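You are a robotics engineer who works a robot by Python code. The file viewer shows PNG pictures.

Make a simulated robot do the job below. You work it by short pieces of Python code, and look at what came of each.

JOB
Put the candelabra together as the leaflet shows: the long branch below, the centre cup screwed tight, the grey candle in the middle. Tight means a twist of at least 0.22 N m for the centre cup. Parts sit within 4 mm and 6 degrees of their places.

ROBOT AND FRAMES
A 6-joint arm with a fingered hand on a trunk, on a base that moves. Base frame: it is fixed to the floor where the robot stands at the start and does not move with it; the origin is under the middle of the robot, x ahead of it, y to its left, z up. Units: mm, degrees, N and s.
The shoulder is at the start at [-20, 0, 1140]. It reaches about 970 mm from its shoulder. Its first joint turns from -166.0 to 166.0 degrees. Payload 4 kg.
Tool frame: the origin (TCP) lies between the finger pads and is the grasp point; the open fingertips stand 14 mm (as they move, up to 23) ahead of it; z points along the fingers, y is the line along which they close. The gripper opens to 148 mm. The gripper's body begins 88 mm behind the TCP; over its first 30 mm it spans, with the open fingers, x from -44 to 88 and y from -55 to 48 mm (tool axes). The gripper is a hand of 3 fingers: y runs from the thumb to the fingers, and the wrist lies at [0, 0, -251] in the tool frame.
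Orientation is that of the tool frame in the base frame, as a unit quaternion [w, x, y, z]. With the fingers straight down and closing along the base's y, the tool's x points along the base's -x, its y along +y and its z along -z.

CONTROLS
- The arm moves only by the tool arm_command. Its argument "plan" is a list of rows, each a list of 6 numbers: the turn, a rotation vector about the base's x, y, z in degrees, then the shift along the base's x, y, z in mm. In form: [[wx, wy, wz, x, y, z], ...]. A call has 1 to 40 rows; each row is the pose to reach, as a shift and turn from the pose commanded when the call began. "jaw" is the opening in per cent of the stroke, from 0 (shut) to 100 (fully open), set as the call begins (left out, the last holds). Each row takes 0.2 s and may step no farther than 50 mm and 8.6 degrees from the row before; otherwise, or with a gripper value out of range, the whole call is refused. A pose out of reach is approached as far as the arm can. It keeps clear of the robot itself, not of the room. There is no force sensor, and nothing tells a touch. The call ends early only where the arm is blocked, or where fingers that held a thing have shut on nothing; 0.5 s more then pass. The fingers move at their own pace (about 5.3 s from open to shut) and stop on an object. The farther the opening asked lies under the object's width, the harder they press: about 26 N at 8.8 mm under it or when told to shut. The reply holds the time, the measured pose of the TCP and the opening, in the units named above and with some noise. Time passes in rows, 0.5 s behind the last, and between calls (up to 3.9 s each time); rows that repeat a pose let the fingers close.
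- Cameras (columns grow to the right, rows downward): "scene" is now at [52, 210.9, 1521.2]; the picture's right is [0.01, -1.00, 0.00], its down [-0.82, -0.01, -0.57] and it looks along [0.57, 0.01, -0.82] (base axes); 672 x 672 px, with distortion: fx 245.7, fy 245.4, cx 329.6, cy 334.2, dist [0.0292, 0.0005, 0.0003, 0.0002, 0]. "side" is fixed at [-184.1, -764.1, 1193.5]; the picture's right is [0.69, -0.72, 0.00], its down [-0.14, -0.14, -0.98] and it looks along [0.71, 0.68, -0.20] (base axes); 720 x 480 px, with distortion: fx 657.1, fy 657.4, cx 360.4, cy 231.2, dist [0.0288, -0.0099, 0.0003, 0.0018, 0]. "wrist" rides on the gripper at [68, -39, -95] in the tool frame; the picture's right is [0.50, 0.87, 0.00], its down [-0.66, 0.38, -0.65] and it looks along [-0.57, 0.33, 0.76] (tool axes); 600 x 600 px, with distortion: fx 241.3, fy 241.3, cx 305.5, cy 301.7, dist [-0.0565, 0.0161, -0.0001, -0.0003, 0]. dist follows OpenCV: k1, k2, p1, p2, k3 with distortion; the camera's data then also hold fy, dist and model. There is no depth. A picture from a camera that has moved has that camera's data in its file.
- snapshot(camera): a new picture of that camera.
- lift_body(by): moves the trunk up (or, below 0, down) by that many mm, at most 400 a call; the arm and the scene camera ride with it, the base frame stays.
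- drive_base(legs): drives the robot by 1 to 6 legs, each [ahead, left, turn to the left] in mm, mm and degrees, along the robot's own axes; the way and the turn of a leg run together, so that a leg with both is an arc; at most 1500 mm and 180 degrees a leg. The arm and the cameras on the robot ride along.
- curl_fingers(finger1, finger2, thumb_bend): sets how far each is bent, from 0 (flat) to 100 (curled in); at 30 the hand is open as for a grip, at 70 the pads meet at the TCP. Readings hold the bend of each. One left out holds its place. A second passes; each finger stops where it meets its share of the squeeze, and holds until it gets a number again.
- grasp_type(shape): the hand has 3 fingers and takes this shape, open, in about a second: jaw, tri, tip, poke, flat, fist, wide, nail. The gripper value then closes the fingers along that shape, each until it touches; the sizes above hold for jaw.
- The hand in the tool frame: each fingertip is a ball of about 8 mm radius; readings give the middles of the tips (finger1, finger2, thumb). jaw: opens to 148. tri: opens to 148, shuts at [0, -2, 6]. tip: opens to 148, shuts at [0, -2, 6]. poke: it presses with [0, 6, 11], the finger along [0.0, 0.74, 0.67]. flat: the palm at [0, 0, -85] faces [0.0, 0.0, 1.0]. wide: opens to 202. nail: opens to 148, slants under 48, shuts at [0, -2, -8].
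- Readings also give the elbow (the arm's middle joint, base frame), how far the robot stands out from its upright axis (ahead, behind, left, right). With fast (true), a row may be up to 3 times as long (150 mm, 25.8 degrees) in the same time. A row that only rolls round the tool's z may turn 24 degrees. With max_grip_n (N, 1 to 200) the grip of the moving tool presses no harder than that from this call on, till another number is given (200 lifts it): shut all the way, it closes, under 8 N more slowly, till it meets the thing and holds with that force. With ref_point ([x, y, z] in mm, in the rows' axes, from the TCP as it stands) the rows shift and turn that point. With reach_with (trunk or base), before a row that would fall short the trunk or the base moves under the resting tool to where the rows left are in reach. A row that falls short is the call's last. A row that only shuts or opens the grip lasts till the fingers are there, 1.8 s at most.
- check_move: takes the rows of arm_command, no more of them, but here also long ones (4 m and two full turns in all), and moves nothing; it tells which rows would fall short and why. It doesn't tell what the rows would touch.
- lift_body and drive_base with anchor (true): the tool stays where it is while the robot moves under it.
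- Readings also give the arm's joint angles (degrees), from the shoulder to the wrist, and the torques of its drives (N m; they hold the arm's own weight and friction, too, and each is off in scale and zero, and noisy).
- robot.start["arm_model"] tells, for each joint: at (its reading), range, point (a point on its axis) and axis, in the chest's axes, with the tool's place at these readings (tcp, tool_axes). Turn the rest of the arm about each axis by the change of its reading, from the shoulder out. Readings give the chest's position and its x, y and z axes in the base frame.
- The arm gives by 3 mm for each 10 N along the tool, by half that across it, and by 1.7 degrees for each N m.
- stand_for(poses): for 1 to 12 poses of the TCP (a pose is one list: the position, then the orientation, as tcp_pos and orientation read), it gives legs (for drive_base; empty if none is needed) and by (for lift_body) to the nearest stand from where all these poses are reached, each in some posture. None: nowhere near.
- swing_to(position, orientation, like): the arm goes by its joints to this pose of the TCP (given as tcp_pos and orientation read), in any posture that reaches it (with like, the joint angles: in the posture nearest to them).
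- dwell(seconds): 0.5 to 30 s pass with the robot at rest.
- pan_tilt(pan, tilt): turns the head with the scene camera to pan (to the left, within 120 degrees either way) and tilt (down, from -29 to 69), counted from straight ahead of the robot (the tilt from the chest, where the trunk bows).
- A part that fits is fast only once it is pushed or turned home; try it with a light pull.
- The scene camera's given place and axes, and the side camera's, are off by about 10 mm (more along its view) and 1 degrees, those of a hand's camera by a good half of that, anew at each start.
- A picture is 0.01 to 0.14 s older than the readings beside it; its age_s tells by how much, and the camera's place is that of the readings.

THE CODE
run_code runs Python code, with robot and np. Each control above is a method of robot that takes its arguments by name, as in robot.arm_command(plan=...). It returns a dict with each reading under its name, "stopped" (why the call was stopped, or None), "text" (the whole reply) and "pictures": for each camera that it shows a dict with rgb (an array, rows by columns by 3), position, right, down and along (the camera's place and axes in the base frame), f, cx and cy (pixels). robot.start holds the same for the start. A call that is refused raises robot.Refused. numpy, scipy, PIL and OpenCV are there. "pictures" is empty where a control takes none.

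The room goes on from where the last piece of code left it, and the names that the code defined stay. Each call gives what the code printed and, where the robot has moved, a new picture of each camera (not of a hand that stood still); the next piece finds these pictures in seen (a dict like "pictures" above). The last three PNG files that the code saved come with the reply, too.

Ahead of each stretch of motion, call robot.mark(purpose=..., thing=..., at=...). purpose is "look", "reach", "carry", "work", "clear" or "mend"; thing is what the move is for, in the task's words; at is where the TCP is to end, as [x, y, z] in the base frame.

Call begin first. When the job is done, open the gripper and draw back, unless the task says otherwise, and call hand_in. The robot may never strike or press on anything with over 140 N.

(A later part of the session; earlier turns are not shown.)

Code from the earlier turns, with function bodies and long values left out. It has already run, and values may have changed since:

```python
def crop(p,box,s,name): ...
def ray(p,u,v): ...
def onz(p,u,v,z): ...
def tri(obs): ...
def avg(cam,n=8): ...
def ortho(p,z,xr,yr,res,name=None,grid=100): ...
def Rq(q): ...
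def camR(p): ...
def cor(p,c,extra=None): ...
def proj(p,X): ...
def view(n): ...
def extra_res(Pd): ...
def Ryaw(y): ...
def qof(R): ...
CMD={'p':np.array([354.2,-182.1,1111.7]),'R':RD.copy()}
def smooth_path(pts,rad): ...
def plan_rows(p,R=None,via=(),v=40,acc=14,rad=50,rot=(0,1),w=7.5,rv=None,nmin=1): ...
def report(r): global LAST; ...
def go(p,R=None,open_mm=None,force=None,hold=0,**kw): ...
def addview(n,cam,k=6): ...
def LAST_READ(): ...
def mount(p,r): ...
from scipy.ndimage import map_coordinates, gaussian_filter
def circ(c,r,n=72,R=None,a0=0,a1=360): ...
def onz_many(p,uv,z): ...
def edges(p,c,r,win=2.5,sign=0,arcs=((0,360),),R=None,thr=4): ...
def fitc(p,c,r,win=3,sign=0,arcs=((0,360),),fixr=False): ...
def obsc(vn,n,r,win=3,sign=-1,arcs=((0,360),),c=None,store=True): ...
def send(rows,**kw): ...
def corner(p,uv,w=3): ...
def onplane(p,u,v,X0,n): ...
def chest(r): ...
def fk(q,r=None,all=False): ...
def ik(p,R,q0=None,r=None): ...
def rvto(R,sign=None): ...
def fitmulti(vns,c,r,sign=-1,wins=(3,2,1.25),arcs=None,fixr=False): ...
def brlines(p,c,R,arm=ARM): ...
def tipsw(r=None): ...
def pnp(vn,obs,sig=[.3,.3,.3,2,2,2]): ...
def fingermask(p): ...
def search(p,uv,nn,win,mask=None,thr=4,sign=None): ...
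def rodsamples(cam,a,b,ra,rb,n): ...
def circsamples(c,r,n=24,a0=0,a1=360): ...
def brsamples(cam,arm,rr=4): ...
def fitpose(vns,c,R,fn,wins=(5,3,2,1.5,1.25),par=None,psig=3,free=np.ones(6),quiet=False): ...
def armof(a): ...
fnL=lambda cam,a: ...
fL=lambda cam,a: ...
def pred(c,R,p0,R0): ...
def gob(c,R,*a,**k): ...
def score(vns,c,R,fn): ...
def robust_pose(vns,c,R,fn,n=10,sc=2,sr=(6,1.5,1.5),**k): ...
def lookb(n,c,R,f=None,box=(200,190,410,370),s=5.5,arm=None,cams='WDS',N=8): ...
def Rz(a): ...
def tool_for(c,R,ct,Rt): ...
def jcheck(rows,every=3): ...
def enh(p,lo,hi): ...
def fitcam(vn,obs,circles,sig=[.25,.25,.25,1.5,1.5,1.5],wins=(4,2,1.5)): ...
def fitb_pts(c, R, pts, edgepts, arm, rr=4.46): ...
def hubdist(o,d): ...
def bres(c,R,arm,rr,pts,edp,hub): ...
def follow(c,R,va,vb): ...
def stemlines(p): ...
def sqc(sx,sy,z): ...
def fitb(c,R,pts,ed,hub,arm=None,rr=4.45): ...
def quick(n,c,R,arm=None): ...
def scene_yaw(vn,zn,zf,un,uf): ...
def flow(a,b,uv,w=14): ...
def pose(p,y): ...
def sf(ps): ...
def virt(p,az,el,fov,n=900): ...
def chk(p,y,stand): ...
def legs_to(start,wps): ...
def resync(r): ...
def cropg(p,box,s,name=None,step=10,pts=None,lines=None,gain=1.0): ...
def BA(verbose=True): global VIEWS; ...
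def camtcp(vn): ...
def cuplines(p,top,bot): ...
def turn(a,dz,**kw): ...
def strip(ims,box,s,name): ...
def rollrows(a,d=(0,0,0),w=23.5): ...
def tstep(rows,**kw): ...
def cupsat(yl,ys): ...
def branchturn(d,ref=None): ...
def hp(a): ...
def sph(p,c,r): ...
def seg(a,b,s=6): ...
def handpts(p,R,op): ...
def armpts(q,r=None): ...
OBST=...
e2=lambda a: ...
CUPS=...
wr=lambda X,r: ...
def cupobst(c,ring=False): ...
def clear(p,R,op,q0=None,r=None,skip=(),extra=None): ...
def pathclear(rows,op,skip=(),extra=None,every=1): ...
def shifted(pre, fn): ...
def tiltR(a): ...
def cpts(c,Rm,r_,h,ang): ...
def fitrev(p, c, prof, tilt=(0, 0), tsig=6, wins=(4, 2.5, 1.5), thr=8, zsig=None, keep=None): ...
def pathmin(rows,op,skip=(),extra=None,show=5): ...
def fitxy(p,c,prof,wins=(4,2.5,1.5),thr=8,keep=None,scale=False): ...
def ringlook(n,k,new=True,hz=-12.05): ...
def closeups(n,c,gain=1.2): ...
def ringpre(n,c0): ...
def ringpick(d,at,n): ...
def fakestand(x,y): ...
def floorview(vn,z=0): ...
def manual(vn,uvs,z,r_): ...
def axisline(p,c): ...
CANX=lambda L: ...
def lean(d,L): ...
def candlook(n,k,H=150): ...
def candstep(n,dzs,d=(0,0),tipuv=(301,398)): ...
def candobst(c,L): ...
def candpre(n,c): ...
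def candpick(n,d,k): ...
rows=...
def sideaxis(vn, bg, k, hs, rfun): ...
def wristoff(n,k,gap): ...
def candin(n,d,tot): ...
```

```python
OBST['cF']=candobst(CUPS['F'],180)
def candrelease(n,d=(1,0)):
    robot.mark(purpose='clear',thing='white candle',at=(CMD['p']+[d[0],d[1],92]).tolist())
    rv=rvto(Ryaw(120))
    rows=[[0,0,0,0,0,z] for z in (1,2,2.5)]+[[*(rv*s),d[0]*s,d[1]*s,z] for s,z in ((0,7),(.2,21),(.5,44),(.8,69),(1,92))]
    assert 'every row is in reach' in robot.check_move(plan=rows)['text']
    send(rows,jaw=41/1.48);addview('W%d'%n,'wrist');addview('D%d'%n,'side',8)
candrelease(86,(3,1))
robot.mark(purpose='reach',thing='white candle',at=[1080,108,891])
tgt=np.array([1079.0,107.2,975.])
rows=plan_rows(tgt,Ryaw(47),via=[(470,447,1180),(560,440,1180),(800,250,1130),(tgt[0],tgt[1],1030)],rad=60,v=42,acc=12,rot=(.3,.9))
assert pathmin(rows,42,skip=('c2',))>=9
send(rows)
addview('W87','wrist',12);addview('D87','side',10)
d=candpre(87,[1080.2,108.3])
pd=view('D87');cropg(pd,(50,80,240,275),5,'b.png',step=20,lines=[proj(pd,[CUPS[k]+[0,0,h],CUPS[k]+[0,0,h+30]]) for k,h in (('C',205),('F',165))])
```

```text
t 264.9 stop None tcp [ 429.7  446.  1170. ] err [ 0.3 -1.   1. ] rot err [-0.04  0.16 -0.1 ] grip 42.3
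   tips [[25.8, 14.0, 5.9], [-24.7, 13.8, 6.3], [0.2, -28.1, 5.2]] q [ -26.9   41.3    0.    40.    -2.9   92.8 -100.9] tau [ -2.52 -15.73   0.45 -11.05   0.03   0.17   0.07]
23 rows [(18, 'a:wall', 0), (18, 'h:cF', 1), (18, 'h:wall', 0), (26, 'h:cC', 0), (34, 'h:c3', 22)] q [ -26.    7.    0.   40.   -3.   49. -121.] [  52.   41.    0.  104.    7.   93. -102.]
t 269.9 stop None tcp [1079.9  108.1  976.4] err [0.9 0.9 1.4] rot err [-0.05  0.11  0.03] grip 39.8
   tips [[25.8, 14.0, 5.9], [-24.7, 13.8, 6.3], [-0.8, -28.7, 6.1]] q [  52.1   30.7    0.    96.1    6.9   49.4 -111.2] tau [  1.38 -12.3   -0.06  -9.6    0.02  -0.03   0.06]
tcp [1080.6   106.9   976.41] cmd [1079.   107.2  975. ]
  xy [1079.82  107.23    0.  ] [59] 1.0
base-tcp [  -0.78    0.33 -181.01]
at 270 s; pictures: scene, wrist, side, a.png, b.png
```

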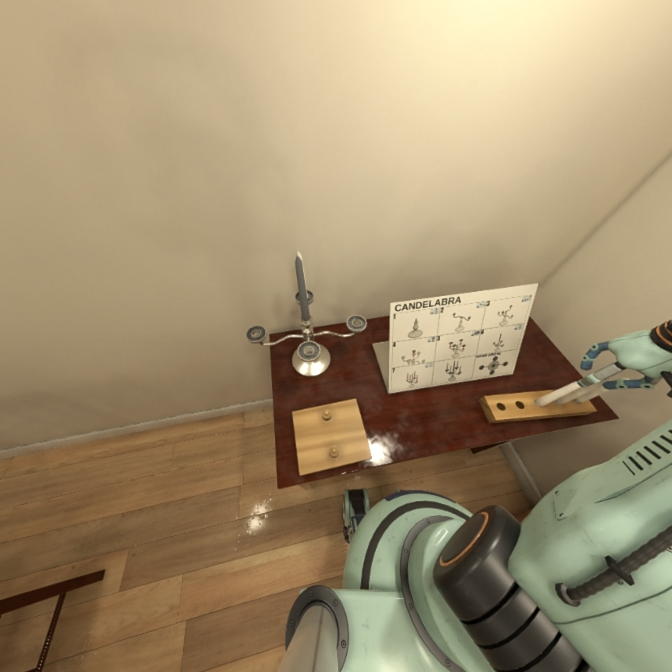

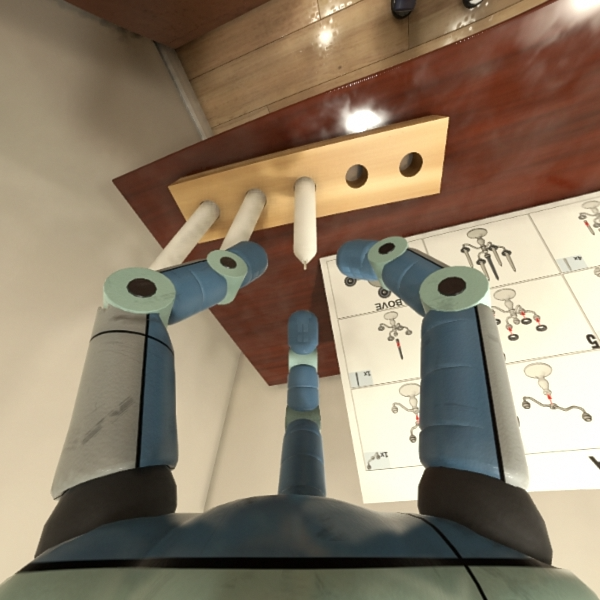

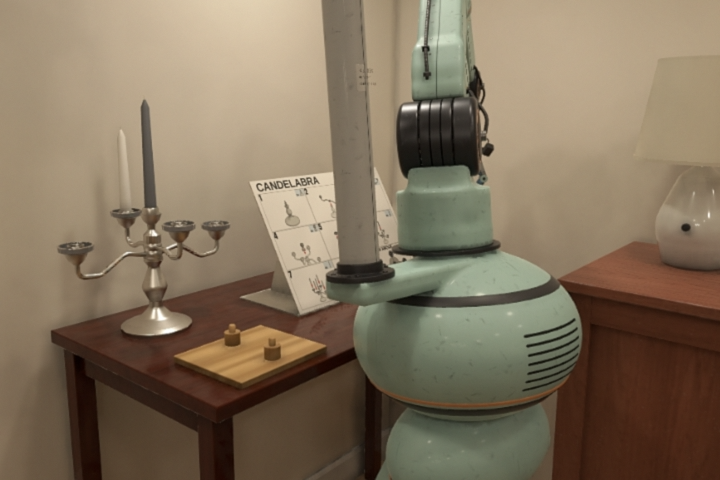

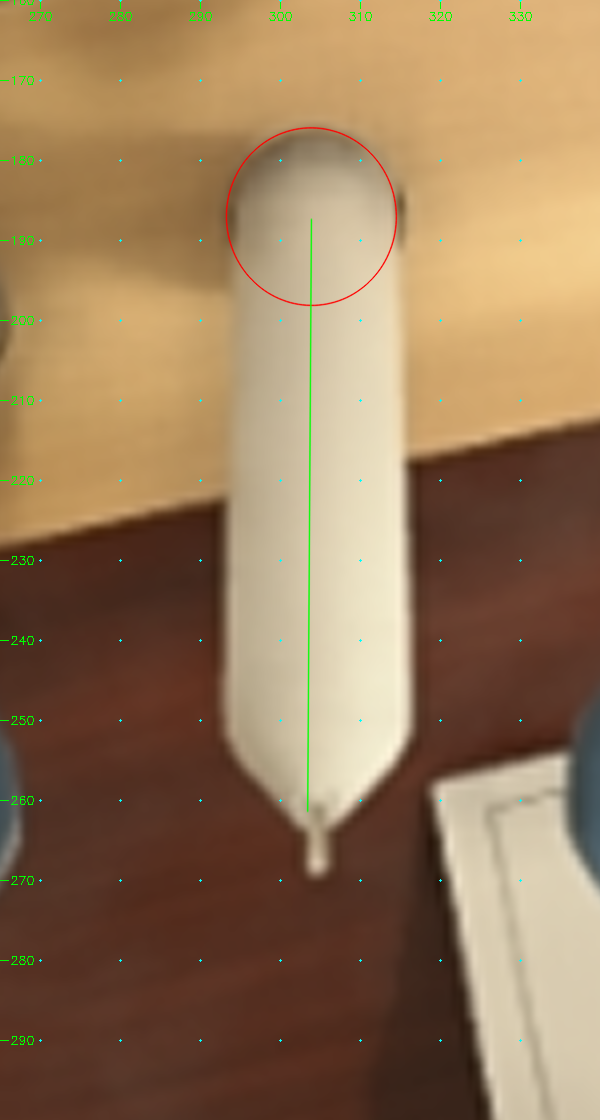

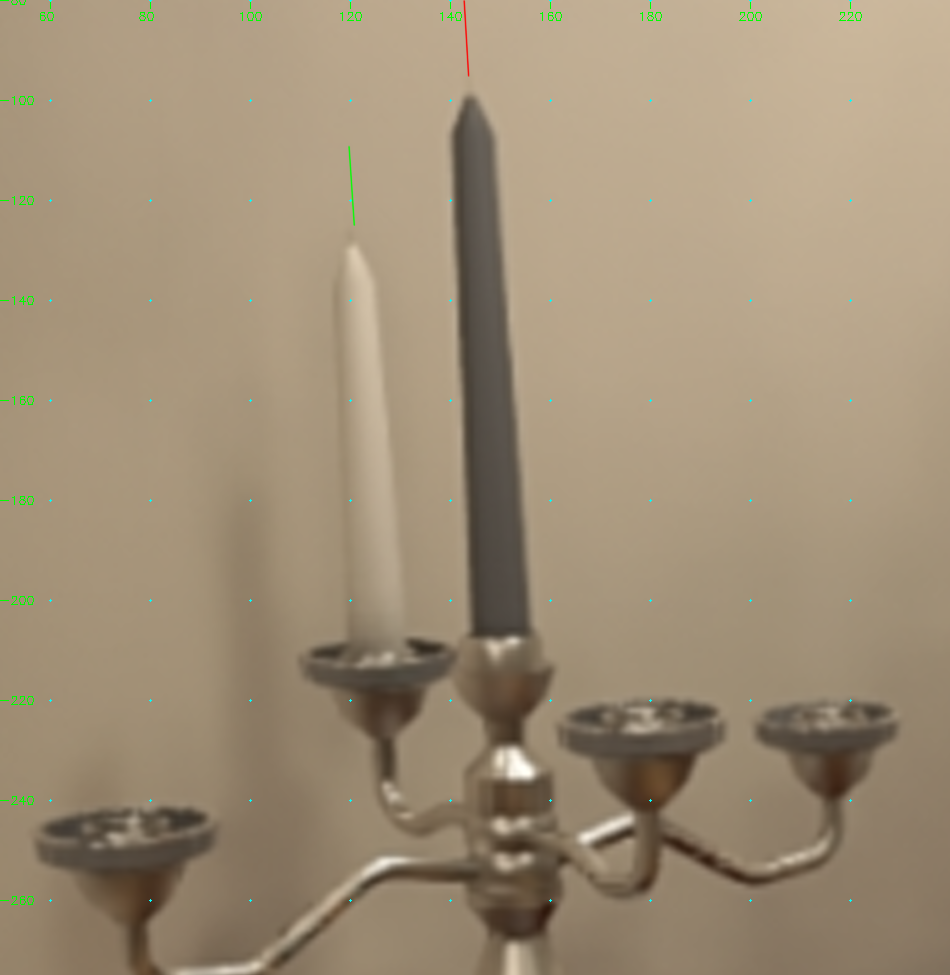

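```python
candpick(88,(-1.7,0.0),'L')
assert 11<LAST['grip_width']<18
del OBST['c2']
CUPS['L']=np.array([284.6,352.0,947.])
tgt=CUPS['L']+[-1.5,-.5,124.5+9]
rows=plan_rows(tgt,Ryaw(120),via=[(1070,108,1000),(650,175,1125),(370,215,1125),(tgt[0],tgt[1],1112)],rad=60,v=38,acc=9,rot=(.08,.7))
assert pathmin(rows,16,skip=('cupL',),extra=CANX(124),show=8)>=18
send(rows)
candlook(90,'L');sideaxis('D90','D79','L',(20,40,65,90),lambda h:10.6-(h-9)*.019);d=wristoff(90,'L',9.5)
strip([view('W88'),view('W89'),view('W90')],(255,165,350,430),3,'c.png')
```

```text
t 271.5 stop None tcp [1078.4  108.6  890.5] err [1.1 1.4 0.5] rot err [-0.15  0.06  0.03] grip 39.8
   tips [[25.8, 14.0, 5.9], [-24.7, 13.8, 6.3], [-0.8, -28.7, 6.1]] q [  51.2   38.9    0.    98.1    8.2   39.1 -112.1] tau [  3.18 -12.95   0.04  -8.3    0.12  -0.02  -0.02]
t 273.3 stop None tcp [1078.6  108.5  890.4] err [1.3 1.3 0.4] rot err [-0.15  0.06  0.03] grip 11.5
   tips [[12.5, 7.0, 6.1], [-14.4, 7.3, 4.9], [0.6, -9.9, 5.7]] q [  51.2   38.9    0.    98.1    8.2   39.1 -112.1] tau [  2.36 -13.89  -0.29  -8.06   0.12   0.06   0.02]
t 275.0 stop None tcp [1078.7  108.6  937.5] err [ 1.4  1.4 -0.5] rot err [-0.11 -0.05  0.03] grip 11.5
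   tips [[12.5, 7.0, 6.1], [-14.4, 7.3, 4.9], [0.6, -9.9, 5.7]] q [  51.5   34.     0.    97.6    7.4   44.4 -111.4] tau [  1.83 -12.32   0.09  -9.53   0.04   0.11   0.04]
in hand [[ 0.29 -0.45]] rack [[-0.02 -0.03]
 [ 0.01 -0.01]]
29 rows [(29, 'x:cupN', 20), (30, 'h:c3', 0), (35, 'x:stem', 28), (40, 'x:c3', 0), (52, 'h:cC', 24), (77, 'h:c4', 0), (95, 'x:c4', 0), (97, 'x:cupC', 23)] q [ -43.   -8.    0.   64.   -5.   45. -113.] [ 52.  37.   0. 124.   7.  76. -82.]
t 281.3 stop None tcp [ 283.4  353.6 1082.6] err [0.3 2.1 2.1] rot err [0.16 0.04 0.16] grip 11.0
   tips [[12.5, 7.0, 6.1], [-14.4, 7.3, 4.9], [-0.4, -11.3, 5.7]] q [-42.7  37.4   0.   63.6  -4.7  74.1 -84. ] tau [ -2.35 -15.44  -0.17 -10.85   0.09   0.04   0.01]
tcp [ 283.2   353.63 1081.66]
side offsets {20: -4.4, 40: -5.0, 65: -4.75, 90: -2.9} dir [ 0.92 -0.39  0.  ]
  xy [283.99 351.63   0.  ] [102] 0.44
  xy [281.   353.04   0.  ] [48] 0.72
ring [283.99 351.63 947.  ] foot [281.   353.04 956.5 ] cup-foot [ 2.99 -1.41 -9.5 ]
at 281 s; pictures: scene, wrist, side, b.png, a.png, c.png
```

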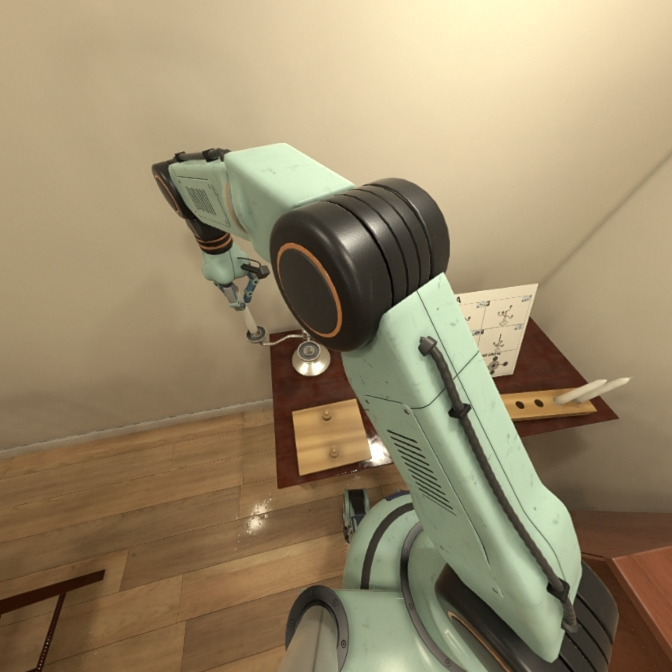

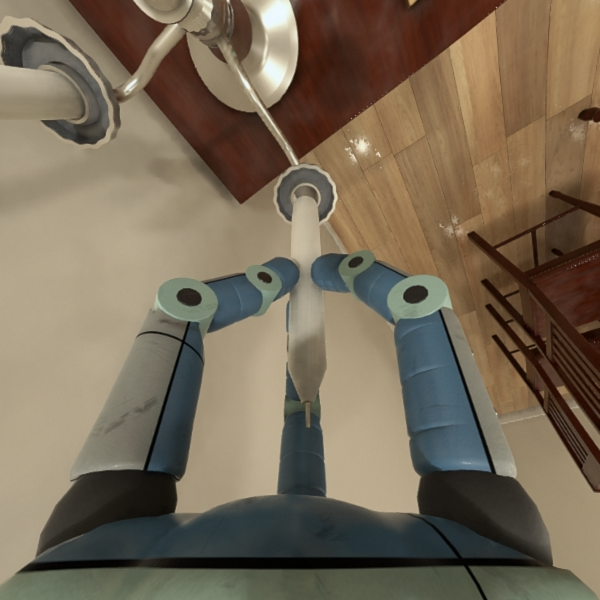

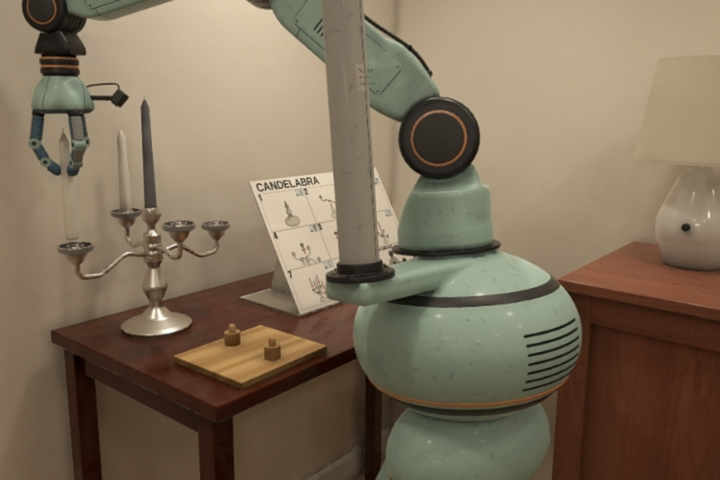

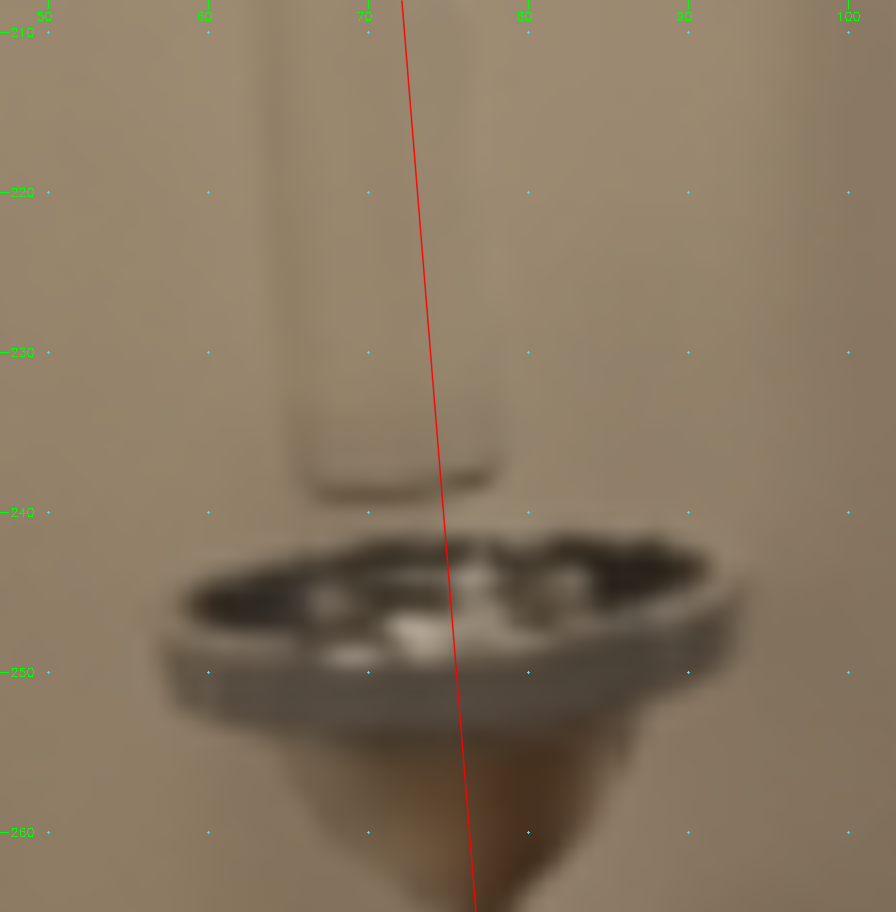

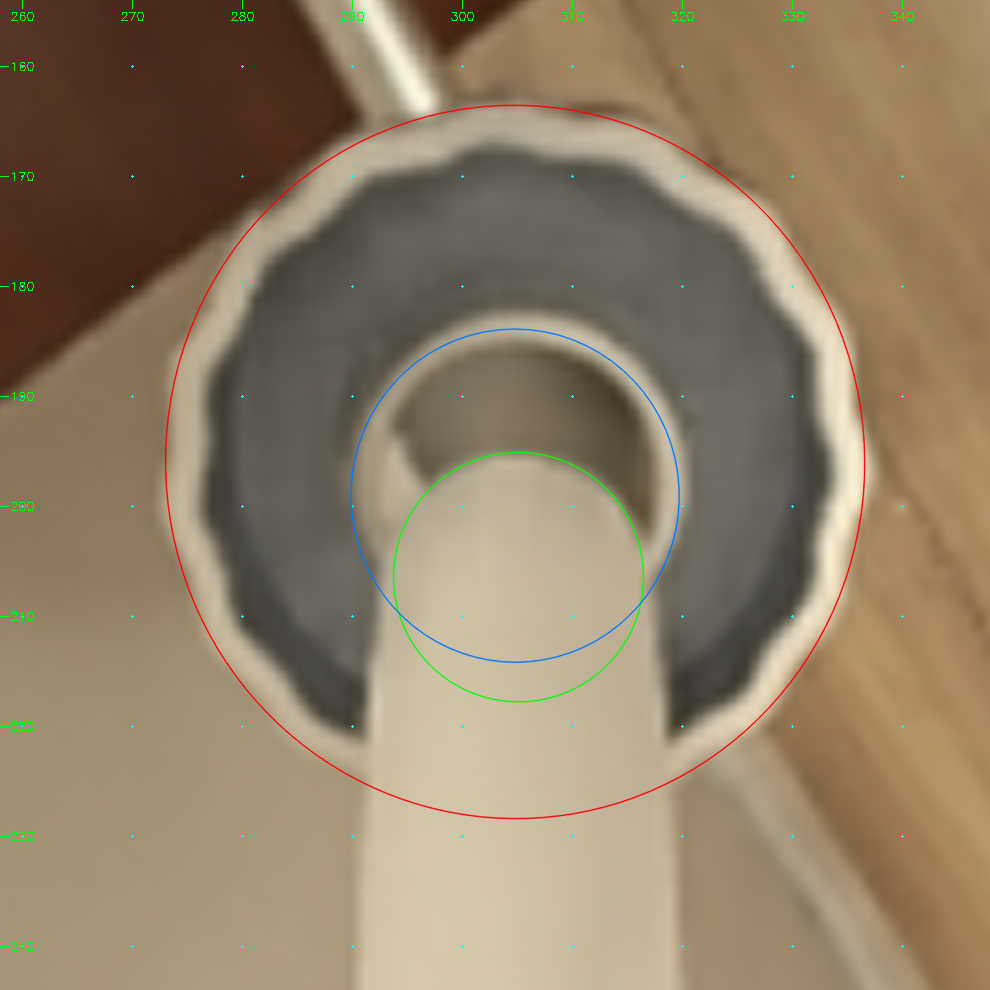

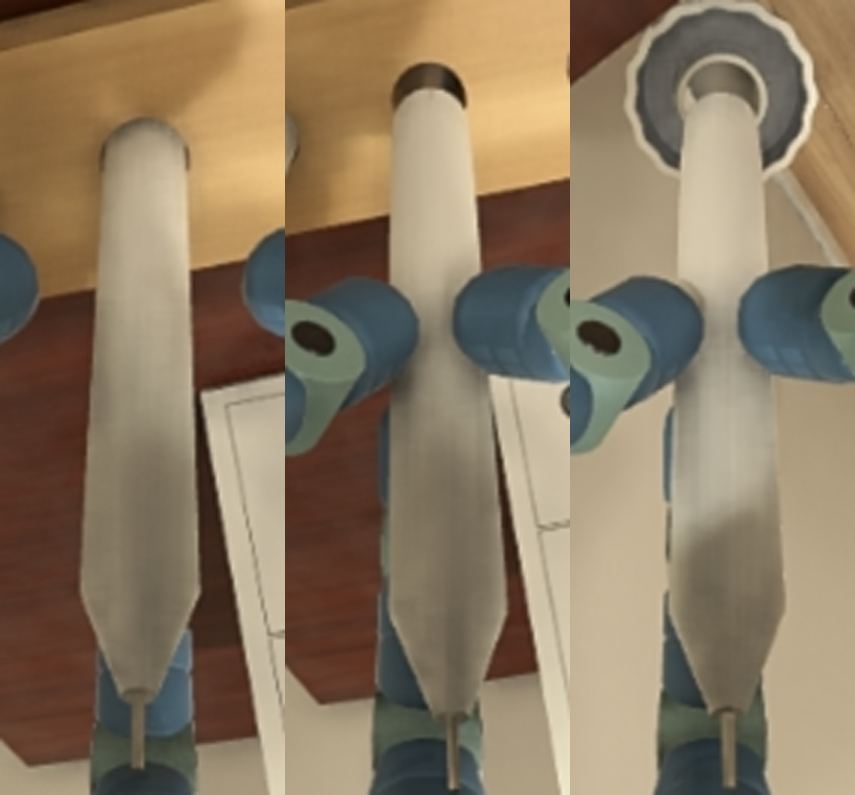

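```python
w=lean([.8,-.6],124)
send([[*(w*s),2.9*s,-1.6*s,z] for s,z in ((.5,-2),(1,-5.5),(1,-8))])
candlook(91,'L');sideaxis('D91','D79','L',(15,35,60,85),lambda h:10.6-(h-3)*.019);d=wristoff(91,'L',3)
```

```text
t 282.3 stop None tcp [ 286.9  351.4 1073.1] err [0.9 1.5 0.6] rot err [-0.21 -0.01  0.1 ] grip 11.1
   tips [[12.5, 7.0, 6.1], [-14.4, 7.3, 4.9], [-0.4, -11.3, 5.7]] q [-42.5  37.6   0.   64.6  -4.8  73.5 -84.1] tau [ -2.54 -15.3   -0.19 -11.28   0.07   0.13   0.  ]
tcp [ 287.14  350.54 1073.03]
side offsets {15: 0.35, 35: -0.8, 60: -0.75, 85: -1.35} dir [ 0.92 -0.39  0.  ]
  xy [284.39 349.69   0.  ] [97] 0.46
  xy [286.12 348.33   0.  ] [59] 0.59
ring [284.39 349.69 947.  ] foot [286.12 348.33 950.  ] cup-foot [-1.73  1.37 -3.  ]
at 282 s; pictures: scene, wrist, side, b.png, a.png
```

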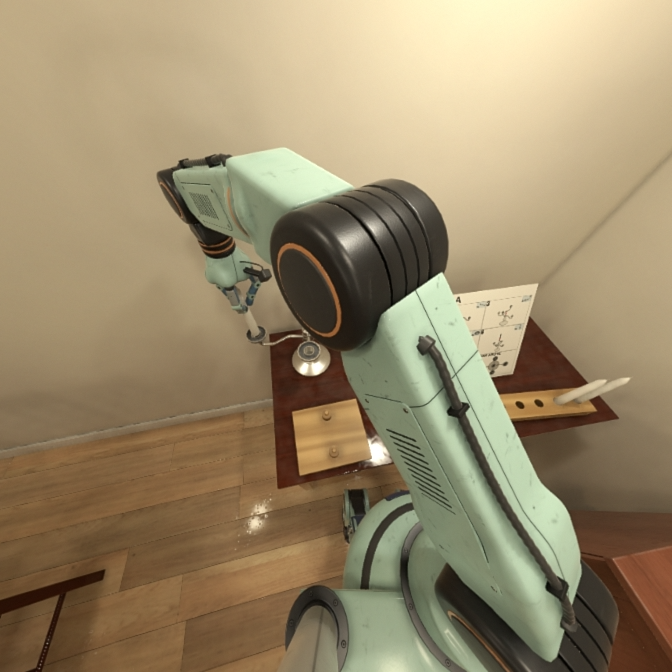

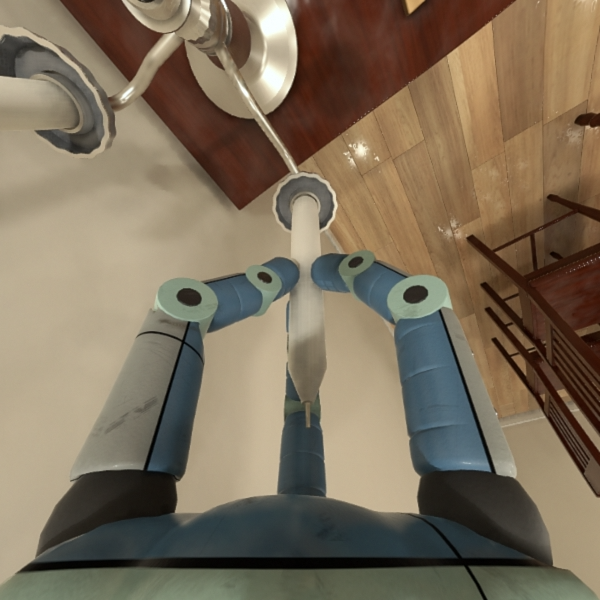

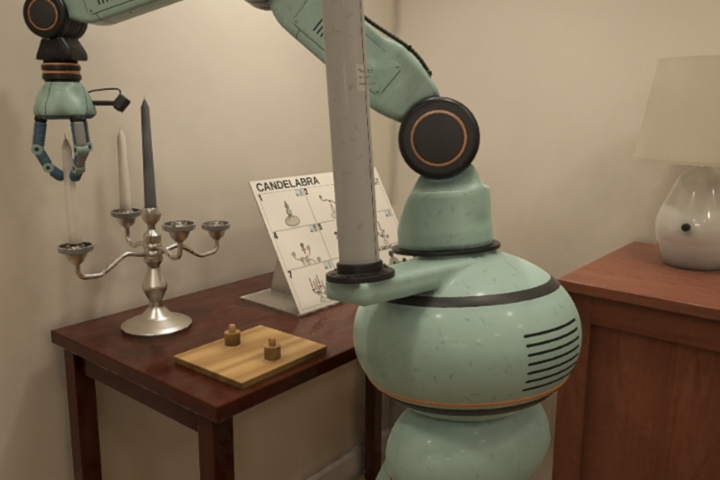

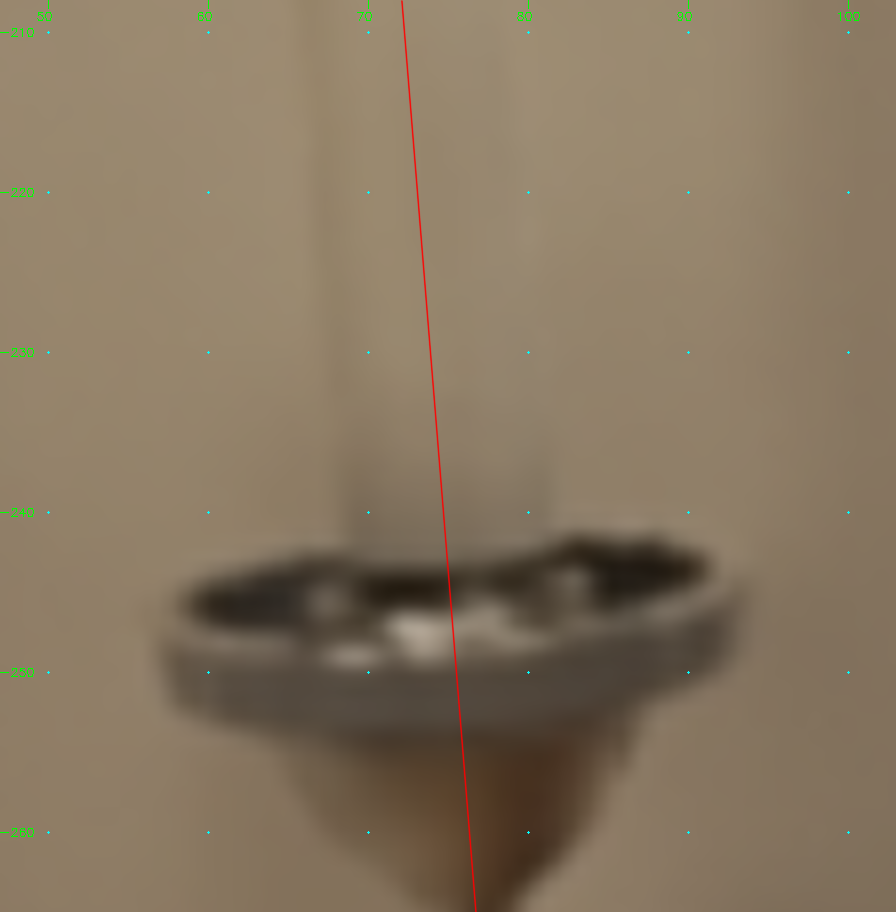

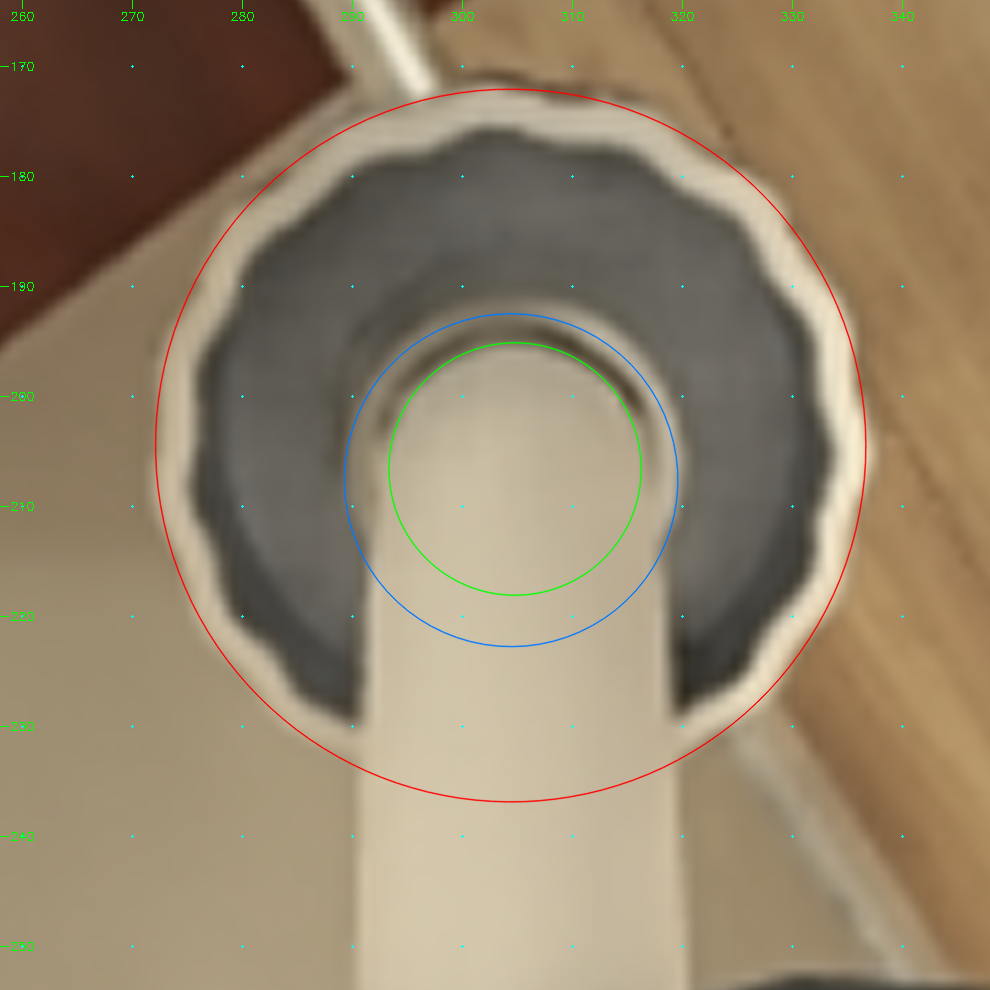

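```python
candin(92,(-.4,.3),26)
```

```text
t 283.6 stop None tcp [ 285.4  352.1 1059.8] err [-0.2  1.9  0.3] rot err [-0.21 -0.01  0.1 ] grip 11.9
   tips [[12.5, 7.0, 6.1], [-14.4, 7.3, 4.9], [-0.4, -9.2, 5.0]] q [-42.4  38.1   0.   65.9  -4.8  71.7 -84.1] tau [ -2.71 -15.18  -0.16 -10.87   0.01   0.09   0.02]
tcp [ 286.84  351.24 1058.13] in hand [[2.07 0.74]] side tip/palm [[0.6100000143051147, 7.940000057220459], [0.6499999761581421, 8.170000076293945]] cups [[-0.1, -0.03], [-0.15, 0.08], [-0.04, 0.05]]
t 284.9 stop None tcp [ 287.6  350.5 1047.6] err [2.  0.3 1.1] rot err [-0.15  0.09  0.1 ] grip 11.9
   tips [[12.5, 7.0, 6.1], [-14.4, 7.3, 4.9], [-0.1, -11.2, 6.7]] q [-42.2  38.4   0.   67.5  -4.8  69.8 -84.1] tau [ -2.32 -14.12  -0.07 -10.13   0.17   0.18   0.  ]
tcp [ 287.78  350.94 1045.28] in hand [[-1.   -0.28]] side tip/palm [[1.9900000095367432, 7.340000152587891], [1.7999999523162842, 7.630000114440918]] cups [[0.03, -0.03], [0.02, -0.07], [0.01, 0.01]]
at 285 s; pictures: scene, wrist, side, b.png, a.png
```

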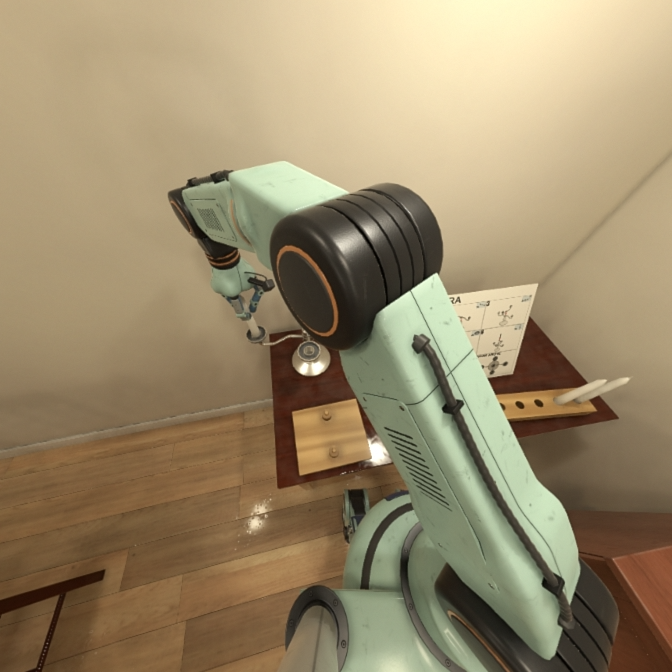

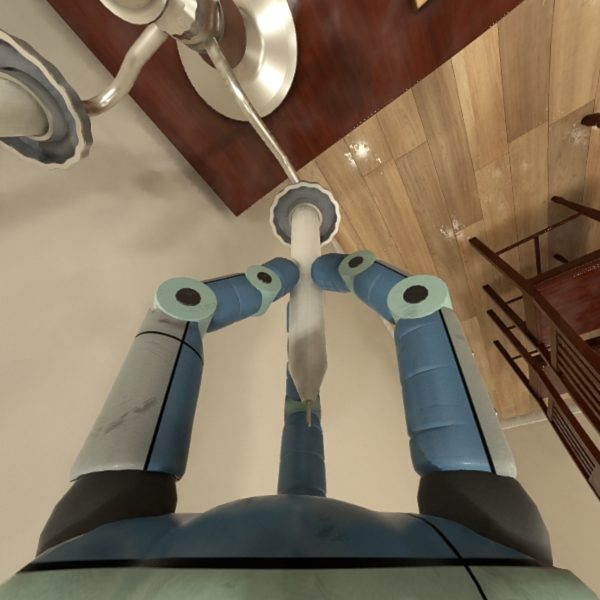

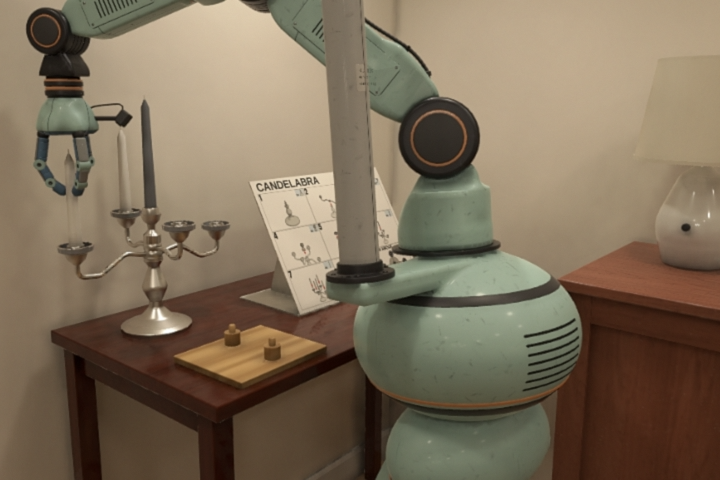

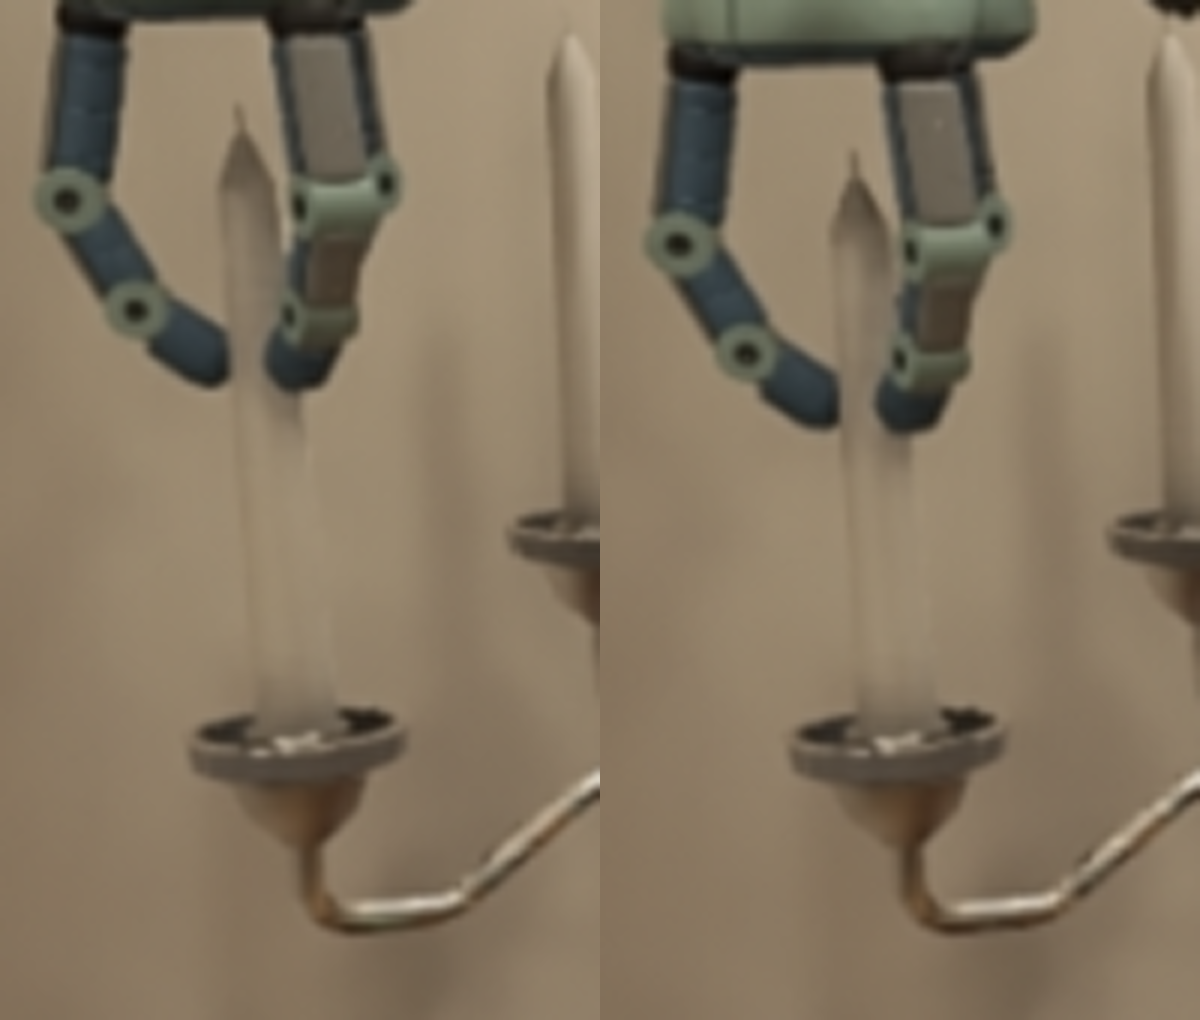

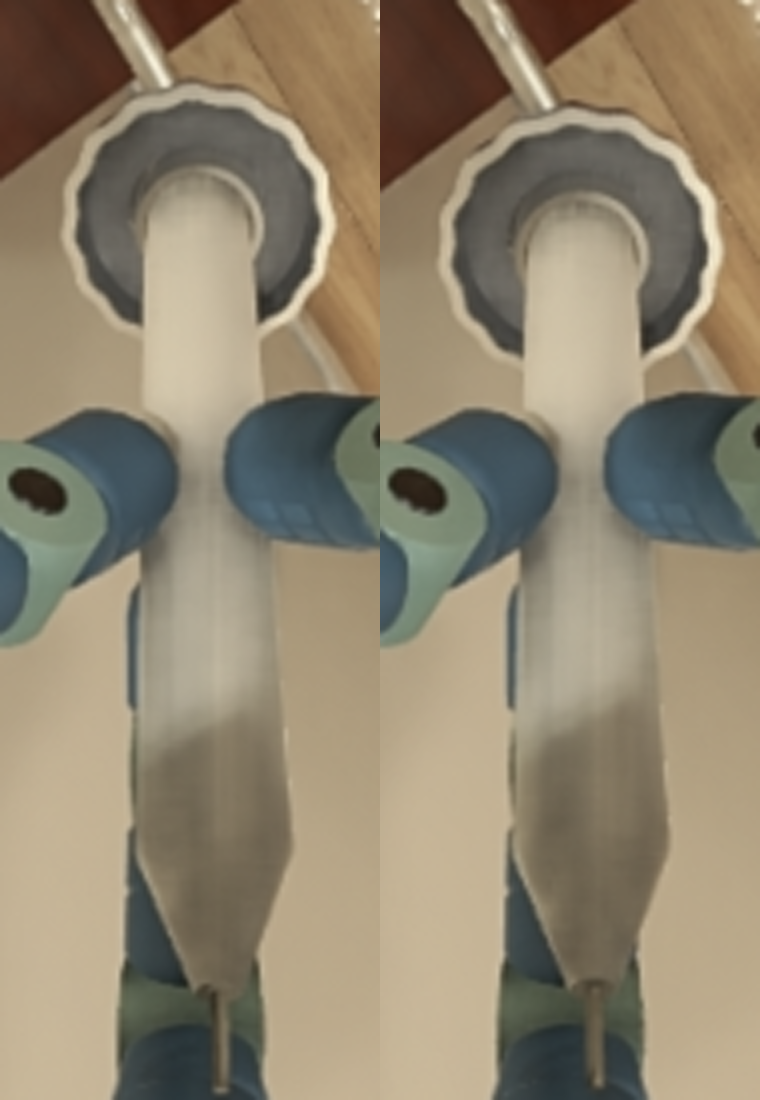

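```python
OBST['cL']=candobst(CUPS['L'],180)
candrelease(94,(0,-3))
robot.mark(purpose='reach',thing='white candle',at=[1137,107,891])
tgt=np.array([1134.8,105.8,975.])
rows=plan_rows(tgt,Ryaw(47),via=[(292,320,1152),(370,215,1152),(850,140,1090),(tgt[0],tgt[1],1030)],rad=60,v=42,acc=12,rot=(.25,.9))
assert pathmin(rows,42,skip=('c3',))>=12
send(rows)
addview('W95','wrist',12);addview('D95','side',10)
d=candpre(95,[1136.6,107])
def overview(vn,name='b.png'):
    pd=view(vn);L=[]
    for k,c in CUPS.items():
        h=197 if k=='C' else 157
        L+=[proj(pd,[c+[0,0,h+10],c+[0,0,h+30]]),proj(pd,[c+[8,-4,h],c+[16,-8,h]])]
    cropg(pd,(45,80,240,275),6,name,step=20,lines=L)
overview('D95')
```

```text
t 287.8 stop None tcp [ 287.9  345.6 1139.6] err [ 2.3 -1.6  1.1] rot err [-0.11 -0.2  -0.  ] grip 42.0
   tips [[25.0, 14.4, 5.4], [-25.2, 14.0, 4.7], [-0.2, -28.6, 5.4]] q [-43.2  34.9   0.   58.5  -4.7  82.  -84.1] tau [ -2.9  -14.     0.14 -11.14   0.05   0.14   0.08]
27 rows [(22, 'h:cL', 0), (33, 'h:c4', 26), (55, 'h:cC', 2), (113, 'h:cF', 0), (114, 'a:wall', 0)] q [ -44.   -9.    0.   60.   -5.   54. -115.] [ 55.  37.   0. 124.   7.  81. -82.]
t 293.7 stop None tcp [1135.5  106.3  976. ] err [0.7 0.5 1. ] rot err [-0.2   0.16  0.13] grip 42.0
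   tips [[25.0, 14.4, 5.4], [-25.2, 14.0, 4.7], [-0.2, -28.6, 5.4]] q [  55.    37.4    0.    84.3    6.6   54.8 -113.6] tau [  3.25 -13.86   0.05  -9.6    0.07   0.04  -0.08]
tcp [1136.16  107.28  974.59] cmd [1134.8  105.8  975. ]
  xy [1136.08  107.53    0.  ] [53] 0.84
base-tcp [  -0.08    0.25 -179.19]
at 294 s; pictures: scene, wrist, side, a.png, b.png
```

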